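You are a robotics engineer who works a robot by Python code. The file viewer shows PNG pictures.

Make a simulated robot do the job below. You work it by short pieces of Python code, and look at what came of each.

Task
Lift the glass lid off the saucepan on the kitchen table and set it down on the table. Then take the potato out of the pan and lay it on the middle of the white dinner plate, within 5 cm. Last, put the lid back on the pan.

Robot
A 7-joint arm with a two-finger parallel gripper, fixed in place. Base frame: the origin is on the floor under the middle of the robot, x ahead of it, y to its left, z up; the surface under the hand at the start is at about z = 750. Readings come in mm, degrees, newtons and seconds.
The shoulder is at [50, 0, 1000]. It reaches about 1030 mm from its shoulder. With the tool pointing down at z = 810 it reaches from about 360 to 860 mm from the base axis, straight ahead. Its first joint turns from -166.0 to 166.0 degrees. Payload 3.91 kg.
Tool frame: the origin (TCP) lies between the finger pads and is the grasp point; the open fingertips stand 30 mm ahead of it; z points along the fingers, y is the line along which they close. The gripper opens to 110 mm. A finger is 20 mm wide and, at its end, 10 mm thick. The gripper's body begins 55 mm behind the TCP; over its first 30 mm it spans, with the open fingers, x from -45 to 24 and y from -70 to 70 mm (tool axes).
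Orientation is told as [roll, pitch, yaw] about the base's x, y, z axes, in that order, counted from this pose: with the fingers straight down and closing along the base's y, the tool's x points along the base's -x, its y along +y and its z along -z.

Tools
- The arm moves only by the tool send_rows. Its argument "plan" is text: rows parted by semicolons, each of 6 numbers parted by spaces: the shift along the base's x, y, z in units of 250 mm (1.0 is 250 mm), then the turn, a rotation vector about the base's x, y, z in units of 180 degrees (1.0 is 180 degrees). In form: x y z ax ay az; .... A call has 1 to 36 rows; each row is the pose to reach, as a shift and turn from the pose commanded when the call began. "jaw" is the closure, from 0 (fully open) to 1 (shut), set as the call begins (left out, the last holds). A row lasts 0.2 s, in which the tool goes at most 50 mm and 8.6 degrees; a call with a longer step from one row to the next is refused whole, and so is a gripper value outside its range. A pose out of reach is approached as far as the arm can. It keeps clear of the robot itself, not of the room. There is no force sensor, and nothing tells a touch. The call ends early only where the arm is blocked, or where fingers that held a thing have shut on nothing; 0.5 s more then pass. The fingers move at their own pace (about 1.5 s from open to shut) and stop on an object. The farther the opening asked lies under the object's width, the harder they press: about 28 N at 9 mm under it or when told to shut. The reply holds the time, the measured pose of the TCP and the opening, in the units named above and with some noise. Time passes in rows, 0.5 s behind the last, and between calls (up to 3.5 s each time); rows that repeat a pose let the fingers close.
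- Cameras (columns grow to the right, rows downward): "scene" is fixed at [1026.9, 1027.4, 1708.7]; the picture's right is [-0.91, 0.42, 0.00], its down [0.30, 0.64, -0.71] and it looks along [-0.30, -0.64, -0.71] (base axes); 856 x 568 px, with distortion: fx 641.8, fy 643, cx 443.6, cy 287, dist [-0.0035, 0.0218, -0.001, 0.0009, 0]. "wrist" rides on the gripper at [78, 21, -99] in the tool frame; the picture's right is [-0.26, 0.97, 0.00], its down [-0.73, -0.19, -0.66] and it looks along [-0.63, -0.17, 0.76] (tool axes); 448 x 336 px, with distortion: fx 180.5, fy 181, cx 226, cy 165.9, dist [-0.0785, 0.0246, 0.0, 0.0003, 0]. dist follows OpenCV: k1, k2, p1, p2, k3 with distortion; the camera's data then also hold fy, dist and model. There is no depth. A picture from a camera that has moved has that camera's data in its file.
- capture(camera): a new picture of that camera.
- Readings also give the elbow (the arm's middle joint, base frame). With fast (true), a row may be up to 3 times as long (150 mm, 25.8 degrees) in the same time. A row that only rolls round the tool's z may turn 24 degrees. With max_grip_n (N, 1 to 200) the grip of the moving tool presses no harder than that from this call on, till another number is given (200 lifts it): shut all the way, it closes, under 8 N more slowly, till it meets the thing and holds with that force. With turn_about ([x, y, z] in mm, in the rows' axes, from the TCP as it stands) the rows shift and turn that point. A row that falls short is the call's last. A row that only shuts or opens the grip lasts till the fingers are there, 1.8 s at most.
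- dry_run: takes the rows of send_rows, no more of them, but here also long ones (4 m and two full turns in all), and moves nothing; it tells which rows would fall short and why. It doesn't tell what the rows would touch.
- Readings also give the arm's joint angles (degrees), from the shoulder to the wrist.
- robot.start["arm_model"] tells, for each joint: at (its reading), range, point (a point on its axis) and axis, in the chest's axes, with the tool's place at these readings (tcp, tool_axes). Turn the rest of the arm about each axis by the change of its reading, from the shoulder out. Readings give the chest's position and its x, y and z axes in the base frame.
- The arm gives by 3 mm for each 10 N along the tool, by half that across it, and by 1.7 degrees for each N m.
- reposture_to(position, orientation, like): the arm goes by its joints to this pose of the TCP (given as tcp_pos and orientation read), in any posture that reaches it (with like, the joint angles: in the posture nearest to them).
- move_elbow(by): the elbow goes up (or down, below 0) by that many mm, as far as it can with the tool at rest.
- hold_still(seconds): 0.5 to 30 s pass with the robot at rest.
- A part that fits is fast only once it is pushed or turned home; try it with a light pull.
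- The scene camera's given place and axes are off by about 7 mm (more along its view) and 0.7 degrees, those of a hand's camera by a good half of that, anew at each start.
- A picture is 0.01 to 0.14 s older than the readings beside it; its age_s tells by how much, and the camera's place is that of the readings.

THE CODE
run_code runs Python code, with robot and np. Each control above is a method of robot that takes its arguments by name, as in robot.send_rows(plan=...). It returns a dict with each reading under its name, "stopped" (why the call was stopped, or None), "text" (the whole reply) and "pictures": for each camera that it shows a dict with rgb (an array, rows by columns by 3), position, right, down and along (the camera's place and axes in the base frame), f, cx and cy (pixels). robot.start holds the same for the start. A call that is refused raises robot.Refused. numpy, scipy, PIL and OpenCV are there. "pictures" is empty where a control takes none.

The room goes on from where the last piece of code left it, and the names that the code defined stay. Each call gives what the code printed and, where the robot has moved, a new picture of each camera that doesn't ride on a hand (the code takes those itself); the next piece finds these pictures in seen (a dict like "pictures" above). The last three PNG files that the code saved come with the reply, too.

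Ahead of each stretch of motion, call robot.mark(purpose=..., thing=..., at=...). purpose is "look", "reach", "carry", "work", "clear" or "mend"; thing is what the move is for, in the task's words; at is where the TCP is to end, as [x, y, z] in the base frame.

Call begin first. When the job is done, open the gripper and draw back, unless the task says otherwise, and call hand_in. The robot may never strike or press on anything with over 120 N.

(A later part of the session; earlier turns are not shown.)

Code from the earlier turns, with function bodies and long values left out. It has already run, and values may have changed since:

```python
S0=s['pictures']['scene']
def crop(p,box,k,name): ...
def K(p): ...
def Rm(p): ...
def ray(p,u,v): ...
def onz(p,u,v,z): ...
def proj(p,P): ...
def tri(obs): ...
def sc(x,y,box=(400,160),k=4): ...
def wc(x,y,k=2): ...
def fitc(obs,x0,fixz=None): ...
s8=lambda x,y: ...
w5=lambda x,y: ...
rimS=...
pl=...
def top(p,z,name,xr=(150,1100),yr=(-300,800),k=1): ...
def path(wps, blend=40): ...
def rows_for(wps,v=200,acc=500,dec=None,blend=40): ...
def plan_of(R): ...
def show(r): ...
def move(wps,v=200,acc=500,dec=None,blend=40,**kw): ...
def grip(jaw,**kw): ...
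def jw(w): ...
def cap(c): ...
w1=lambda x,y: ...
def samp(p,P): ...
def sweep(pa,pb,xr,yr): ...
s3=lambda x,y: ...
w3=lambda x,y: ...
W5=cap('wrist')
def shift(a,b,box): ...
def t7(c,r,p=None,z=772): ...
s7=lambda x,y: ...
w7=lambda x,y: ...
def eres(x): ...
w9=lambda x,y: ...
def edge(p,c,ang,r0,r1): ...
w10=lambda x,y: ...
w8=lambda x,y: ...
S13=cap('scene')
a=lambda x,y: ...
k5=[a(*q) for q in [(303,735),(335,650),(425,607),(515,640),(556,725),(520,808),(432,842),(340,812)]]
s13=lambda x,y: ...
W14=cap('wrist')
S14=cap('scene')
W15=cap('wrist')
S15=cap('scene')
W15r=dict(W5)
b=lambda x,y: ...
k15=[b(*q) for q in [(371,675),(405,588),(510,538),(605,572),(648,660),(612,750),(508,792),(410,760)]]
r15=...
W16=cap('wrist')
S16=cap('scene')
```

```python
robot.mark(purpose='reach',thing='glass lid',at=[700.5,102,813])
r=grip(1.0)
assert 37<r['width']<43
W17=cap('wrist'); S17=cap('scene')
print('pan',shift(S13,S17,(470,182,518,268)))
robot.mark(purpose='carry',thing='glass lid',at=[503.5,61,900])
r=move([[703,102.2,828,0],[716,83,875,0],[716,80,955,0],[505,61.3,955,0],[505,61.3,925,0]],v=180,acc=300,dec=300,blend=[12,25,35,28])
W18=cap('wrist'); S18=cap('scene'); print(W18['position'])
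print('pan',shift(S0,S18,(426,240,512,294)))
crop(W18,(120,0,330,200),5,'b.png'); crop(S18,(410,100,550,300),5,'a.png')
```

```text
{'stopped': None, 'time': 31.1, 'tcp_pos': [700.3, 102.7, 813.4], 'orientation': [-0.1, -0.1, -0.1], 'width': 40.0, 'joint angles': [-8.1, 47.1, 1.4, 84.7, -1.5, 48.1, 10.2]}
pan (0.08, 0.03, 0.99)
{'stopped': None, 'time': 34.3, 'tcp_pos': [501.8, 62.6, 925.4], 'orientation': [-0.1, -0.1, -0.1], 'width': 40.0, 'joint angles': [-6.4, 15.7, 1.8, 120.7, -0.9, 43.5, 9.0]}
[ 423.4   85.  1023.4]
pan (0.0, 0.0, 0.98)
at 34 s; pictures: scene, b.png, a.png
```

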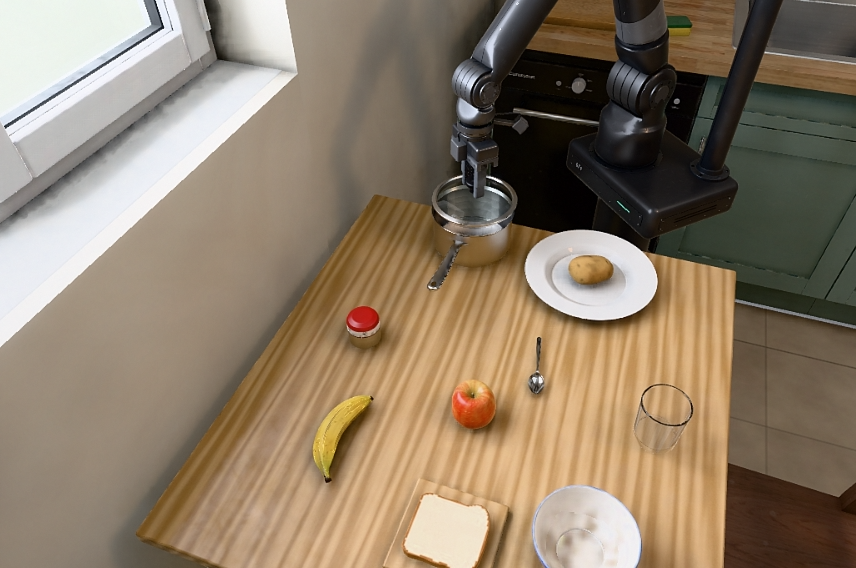

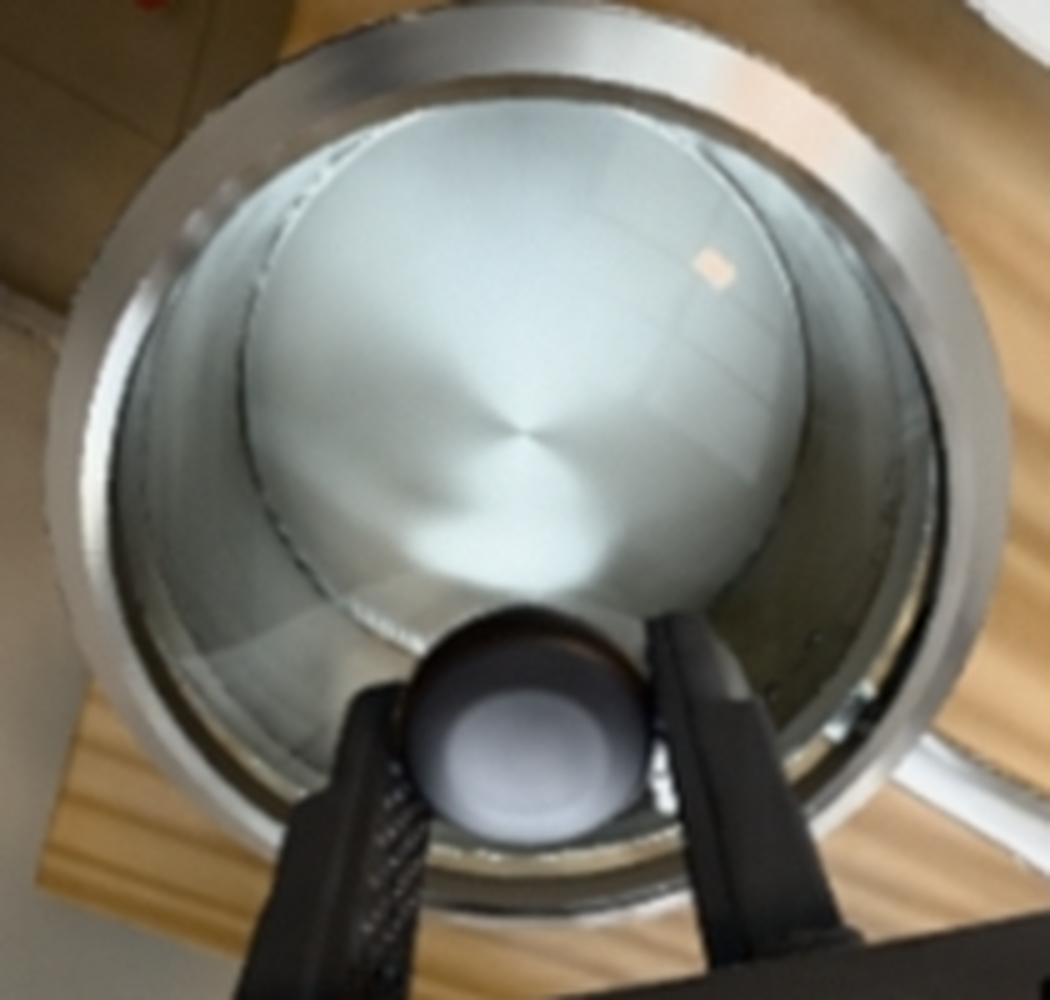

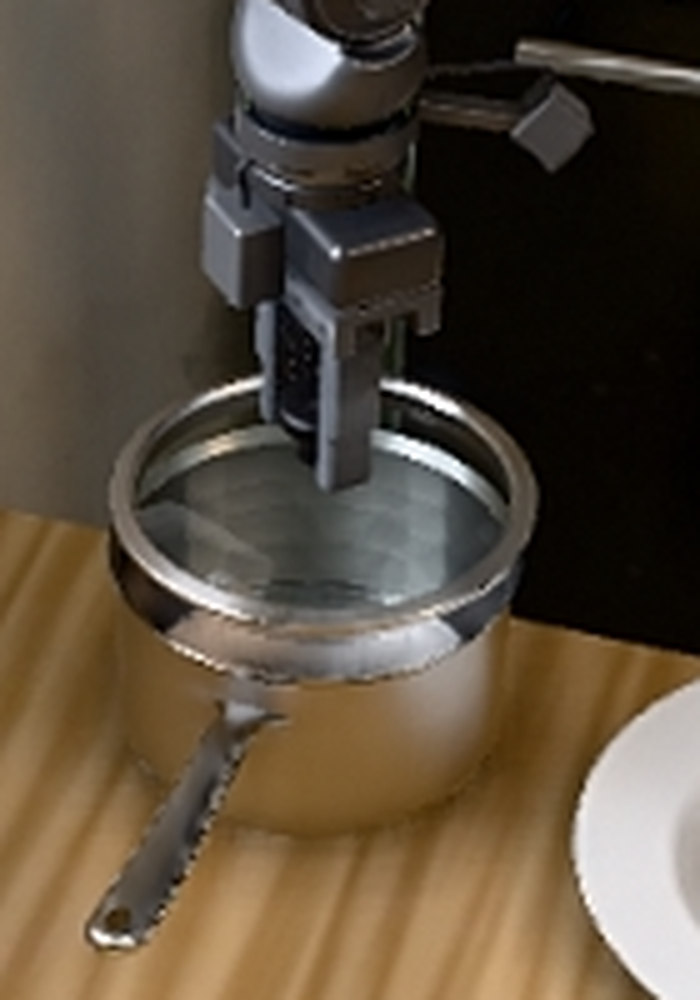

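```python
s18=lambda x,y:(S18,*sc(x,y,(410,100),5))
l18=[s18(*q) for q in [(108,505),(140,440),(230,385),(410,381),(495,428),(540,505),(510,572),(420,620),(320,634),(220,614),(135,562)]]
print(fitc(l18,[500,60,868,90],fixz=844.5+25)[0],fitc(rimS,[500,60,844,90],fixz=844.5)[0])
print('floor centre',onz(W18,*sc(525,432,(120,0),5),748))
robot.mark(purpose='carry',thing='glass lid',at=[503.7,61,899])
r=move([[507,59.5,915,0],[507,59.5,896.5,0]],v=40,acc=200,dec=70,blend=4)
W19=cap('wrist'); S19=cap('scene'); print(W19['position'])
print('pan',shift(S0,S19,(426,240,512,294)),'lid vs start',shift(S0,S19,(488,186,520,236)),shift(S0,S19,(428,190,458,236)))
crop(W19,(120,0,330,200),5,'b.png'); crop(S19,(410,100,550,300),5,'a.png')
```

```text
[500.9  59.7 869.5  91. ] [503.4  58.2 844.5  91.5]
floor centre [503.44591038  60.56343027 748.        ]
{'stopped': None, 'time': 35.7, 'tcp_pos': [503.9, 61.8, 900.1], 'orientation': [-0.4, 0.0, -0.1], 'width': 40.0, 'joint angles': [-6.4, 18.4, 1.5, 121.5, -1.4, 40.2, 9.1]}
[425.6  83.3 999.2]
pan (0.01, -0.02, 0.97) lid vs start (-0.0, -0.69, 0.97) (0.03, -0.25, 0.92)
at 36 s; pictures: scene, b.png, a.png
```

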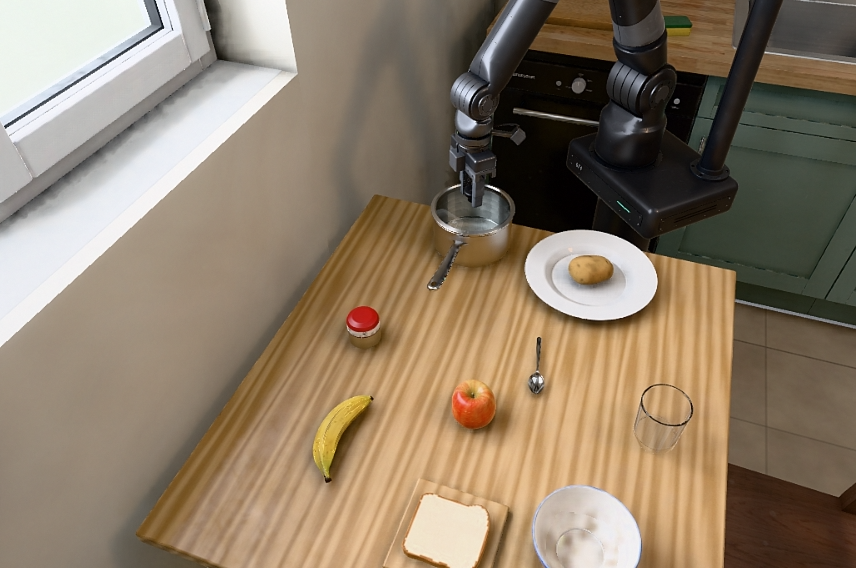

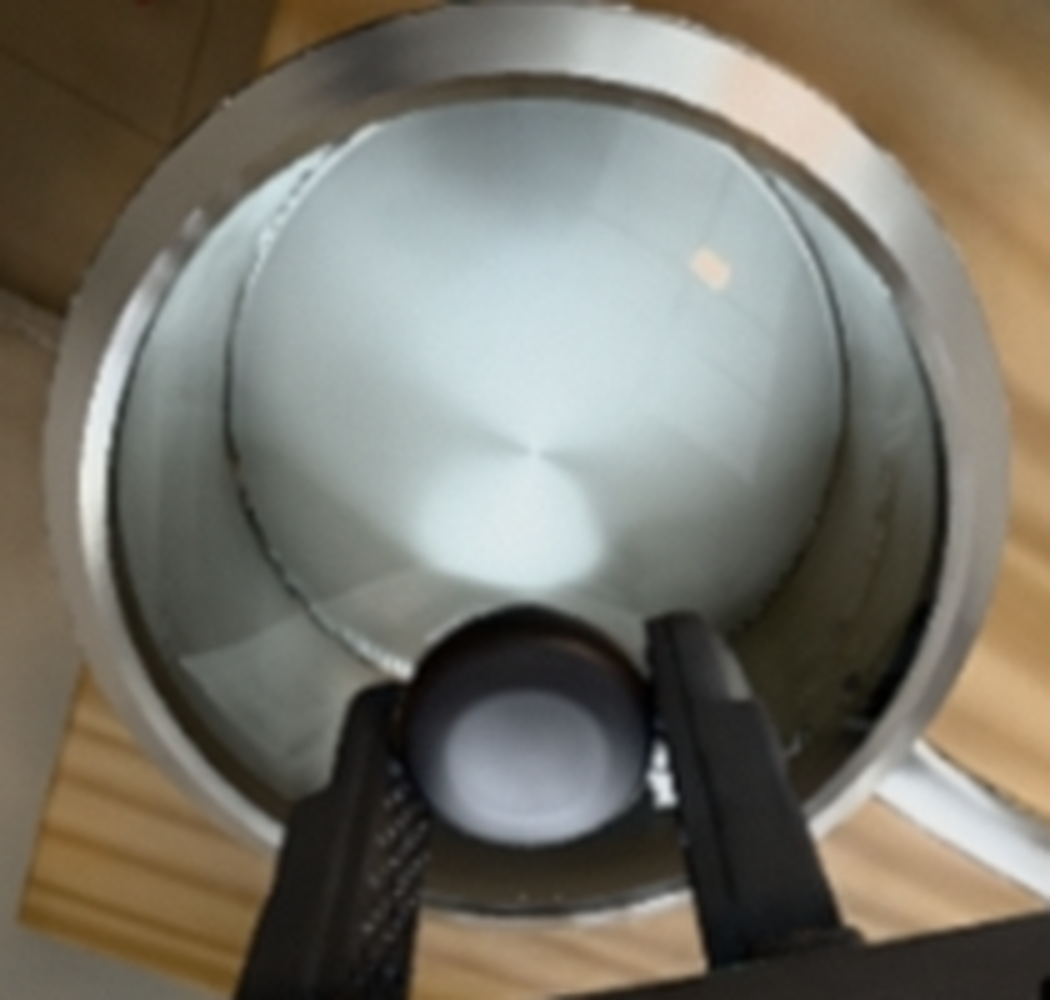

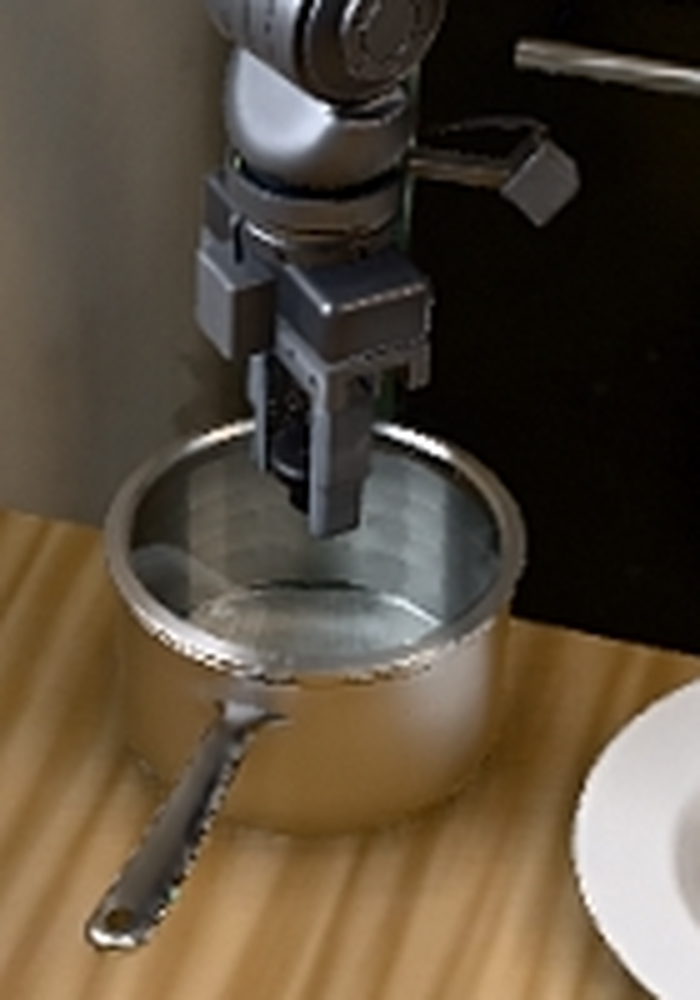

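```python
robot.mark(purpose='clear',thing='glass lid',at=[504,61,1030])
r=grip(jw(62))
assert r['width']>55
r=move([[507,59.5,1030,0]],v=200,acc=450,jaw=0.0)
W20=cap('wrist'); S20=cap('scene')
print('pan',shift(S0,S20,(426,240,512,294)),'lid vs start',shift(S0,S20,(488,186,520,236)),shift(S0,S20,(428,190,458,236)),'knob',shift(S0,S20,(458,180,490,208)))
for n,b in dict(jar=(345,302,385,350),apple=(448,375,500,432),spoon=(524,334,550,398),banana=(310,390,378,485),glass=(630,380,696,455),plate=(520,226,565,320),bowl=(528,482,645,550),bread=(400,478,510,550)).items(): print(n,shift(S0,S20,b))
a=S20['rgb'][245:295,560:625].astype(int); m=(a[...,0]-a[...,2])>40; vv,uu=np.nonzero(m); print('potato',onz(S20,uu.mean()+560,vv.mean()+245,783),'plate',fitc(pl,[330,280,777,130],fixz=777)[0])
crop(S20,(400,160,680,340),4,'a.png'); crop(W20,(0,0,448,336),2,'b.png')
```

```text
{'stopped': None, 'time': 36.7, 'tcp_pos': [504.0, 59.6, 897.7], 'orientation': [0.0, -0.2, -0.2], 'width': 62.0, 'joint angles': [-6.0, 18.5, 1.7, 121.8, -0.8, 39.5, 8.5]}
{'stopped': None, 'time': 38.4, 'tcp_pos': [502.8, 59.0, 1032.8], 'orientation': [0.1, -0.3, -0.2], 'width': 110.1, 'joint angles': [-5.6, 7.4, 1.9, 113.9, -0.2, 58.4, 7.9]}
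pan (-0.0, 0.01, 0.99) lid vs start (0.01, -0.66, 0.97) (-0.07, -0.26, 0.92) knob (-0.13, -0.76, 0.96)
jar (0.0, 0.02, 1.0)
apple (0.01, 0.01, 1.0)
spoon (0.0, -0.03, 1.0)
banana (-0.01, 0.0, 1.0)
glass (0.01, -0.0, 1.0)
plate (-0.03, -0.0, 1.0)
bowl (-0.0, -0.01, 1.0)
bread (0.0, 0.0, 1.0)
potato [336.19026617 275.73600644 783.        ] plate [334.1 276.1 777.  136.4]
at 38 s; pictures: scene, a.png, b.png
```

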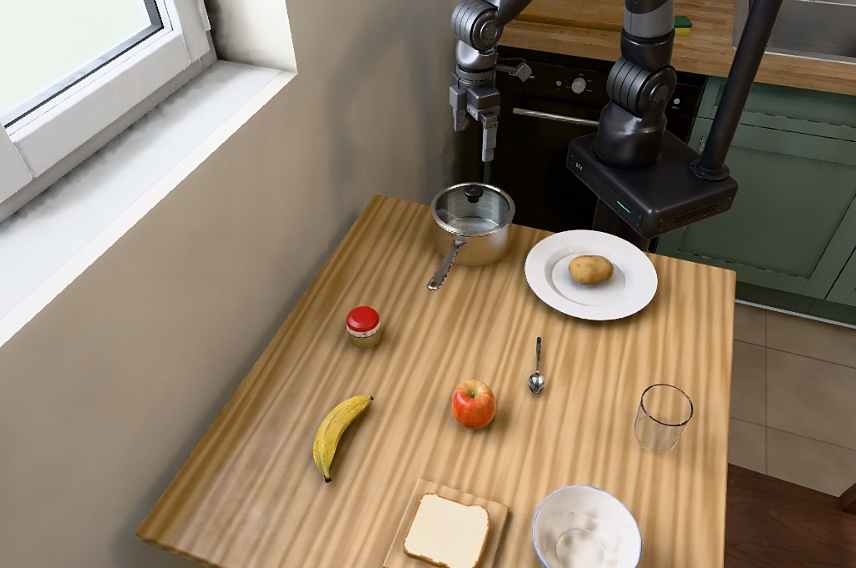

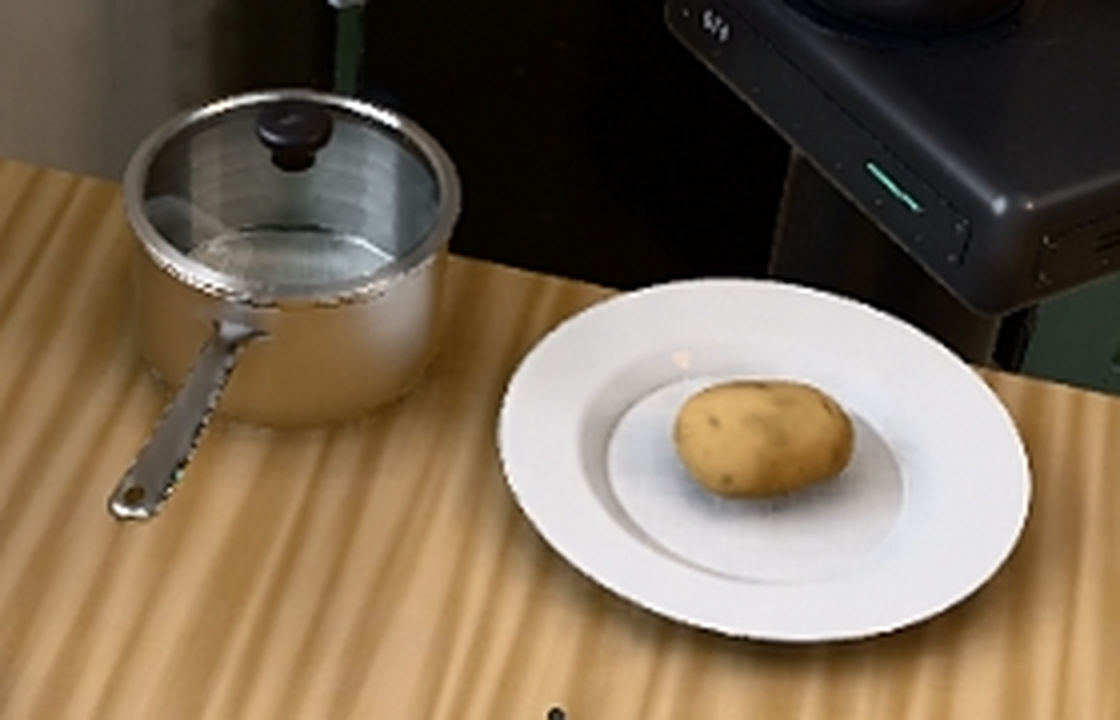

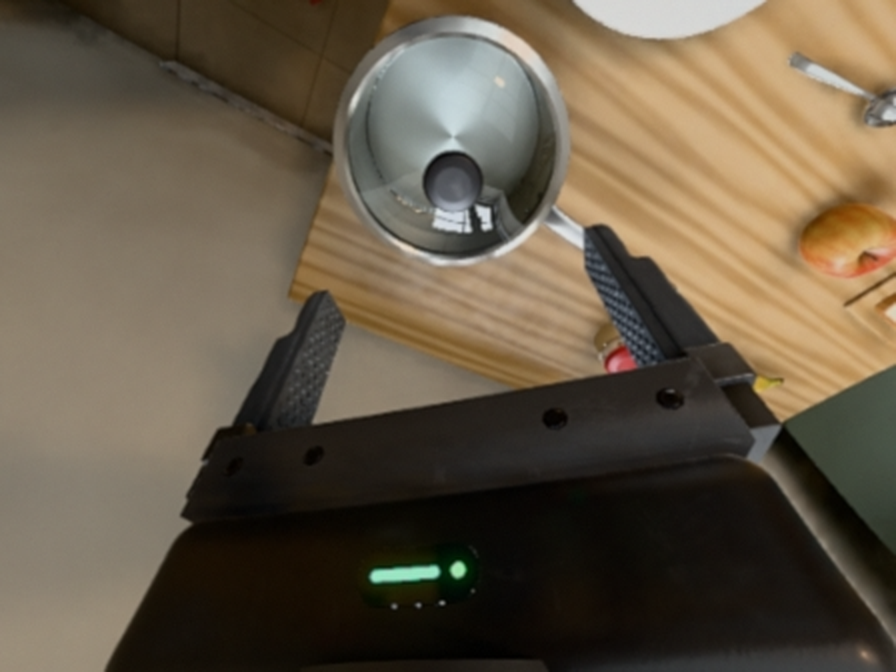

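Request:
hand_in()

```text
Handed in.
```

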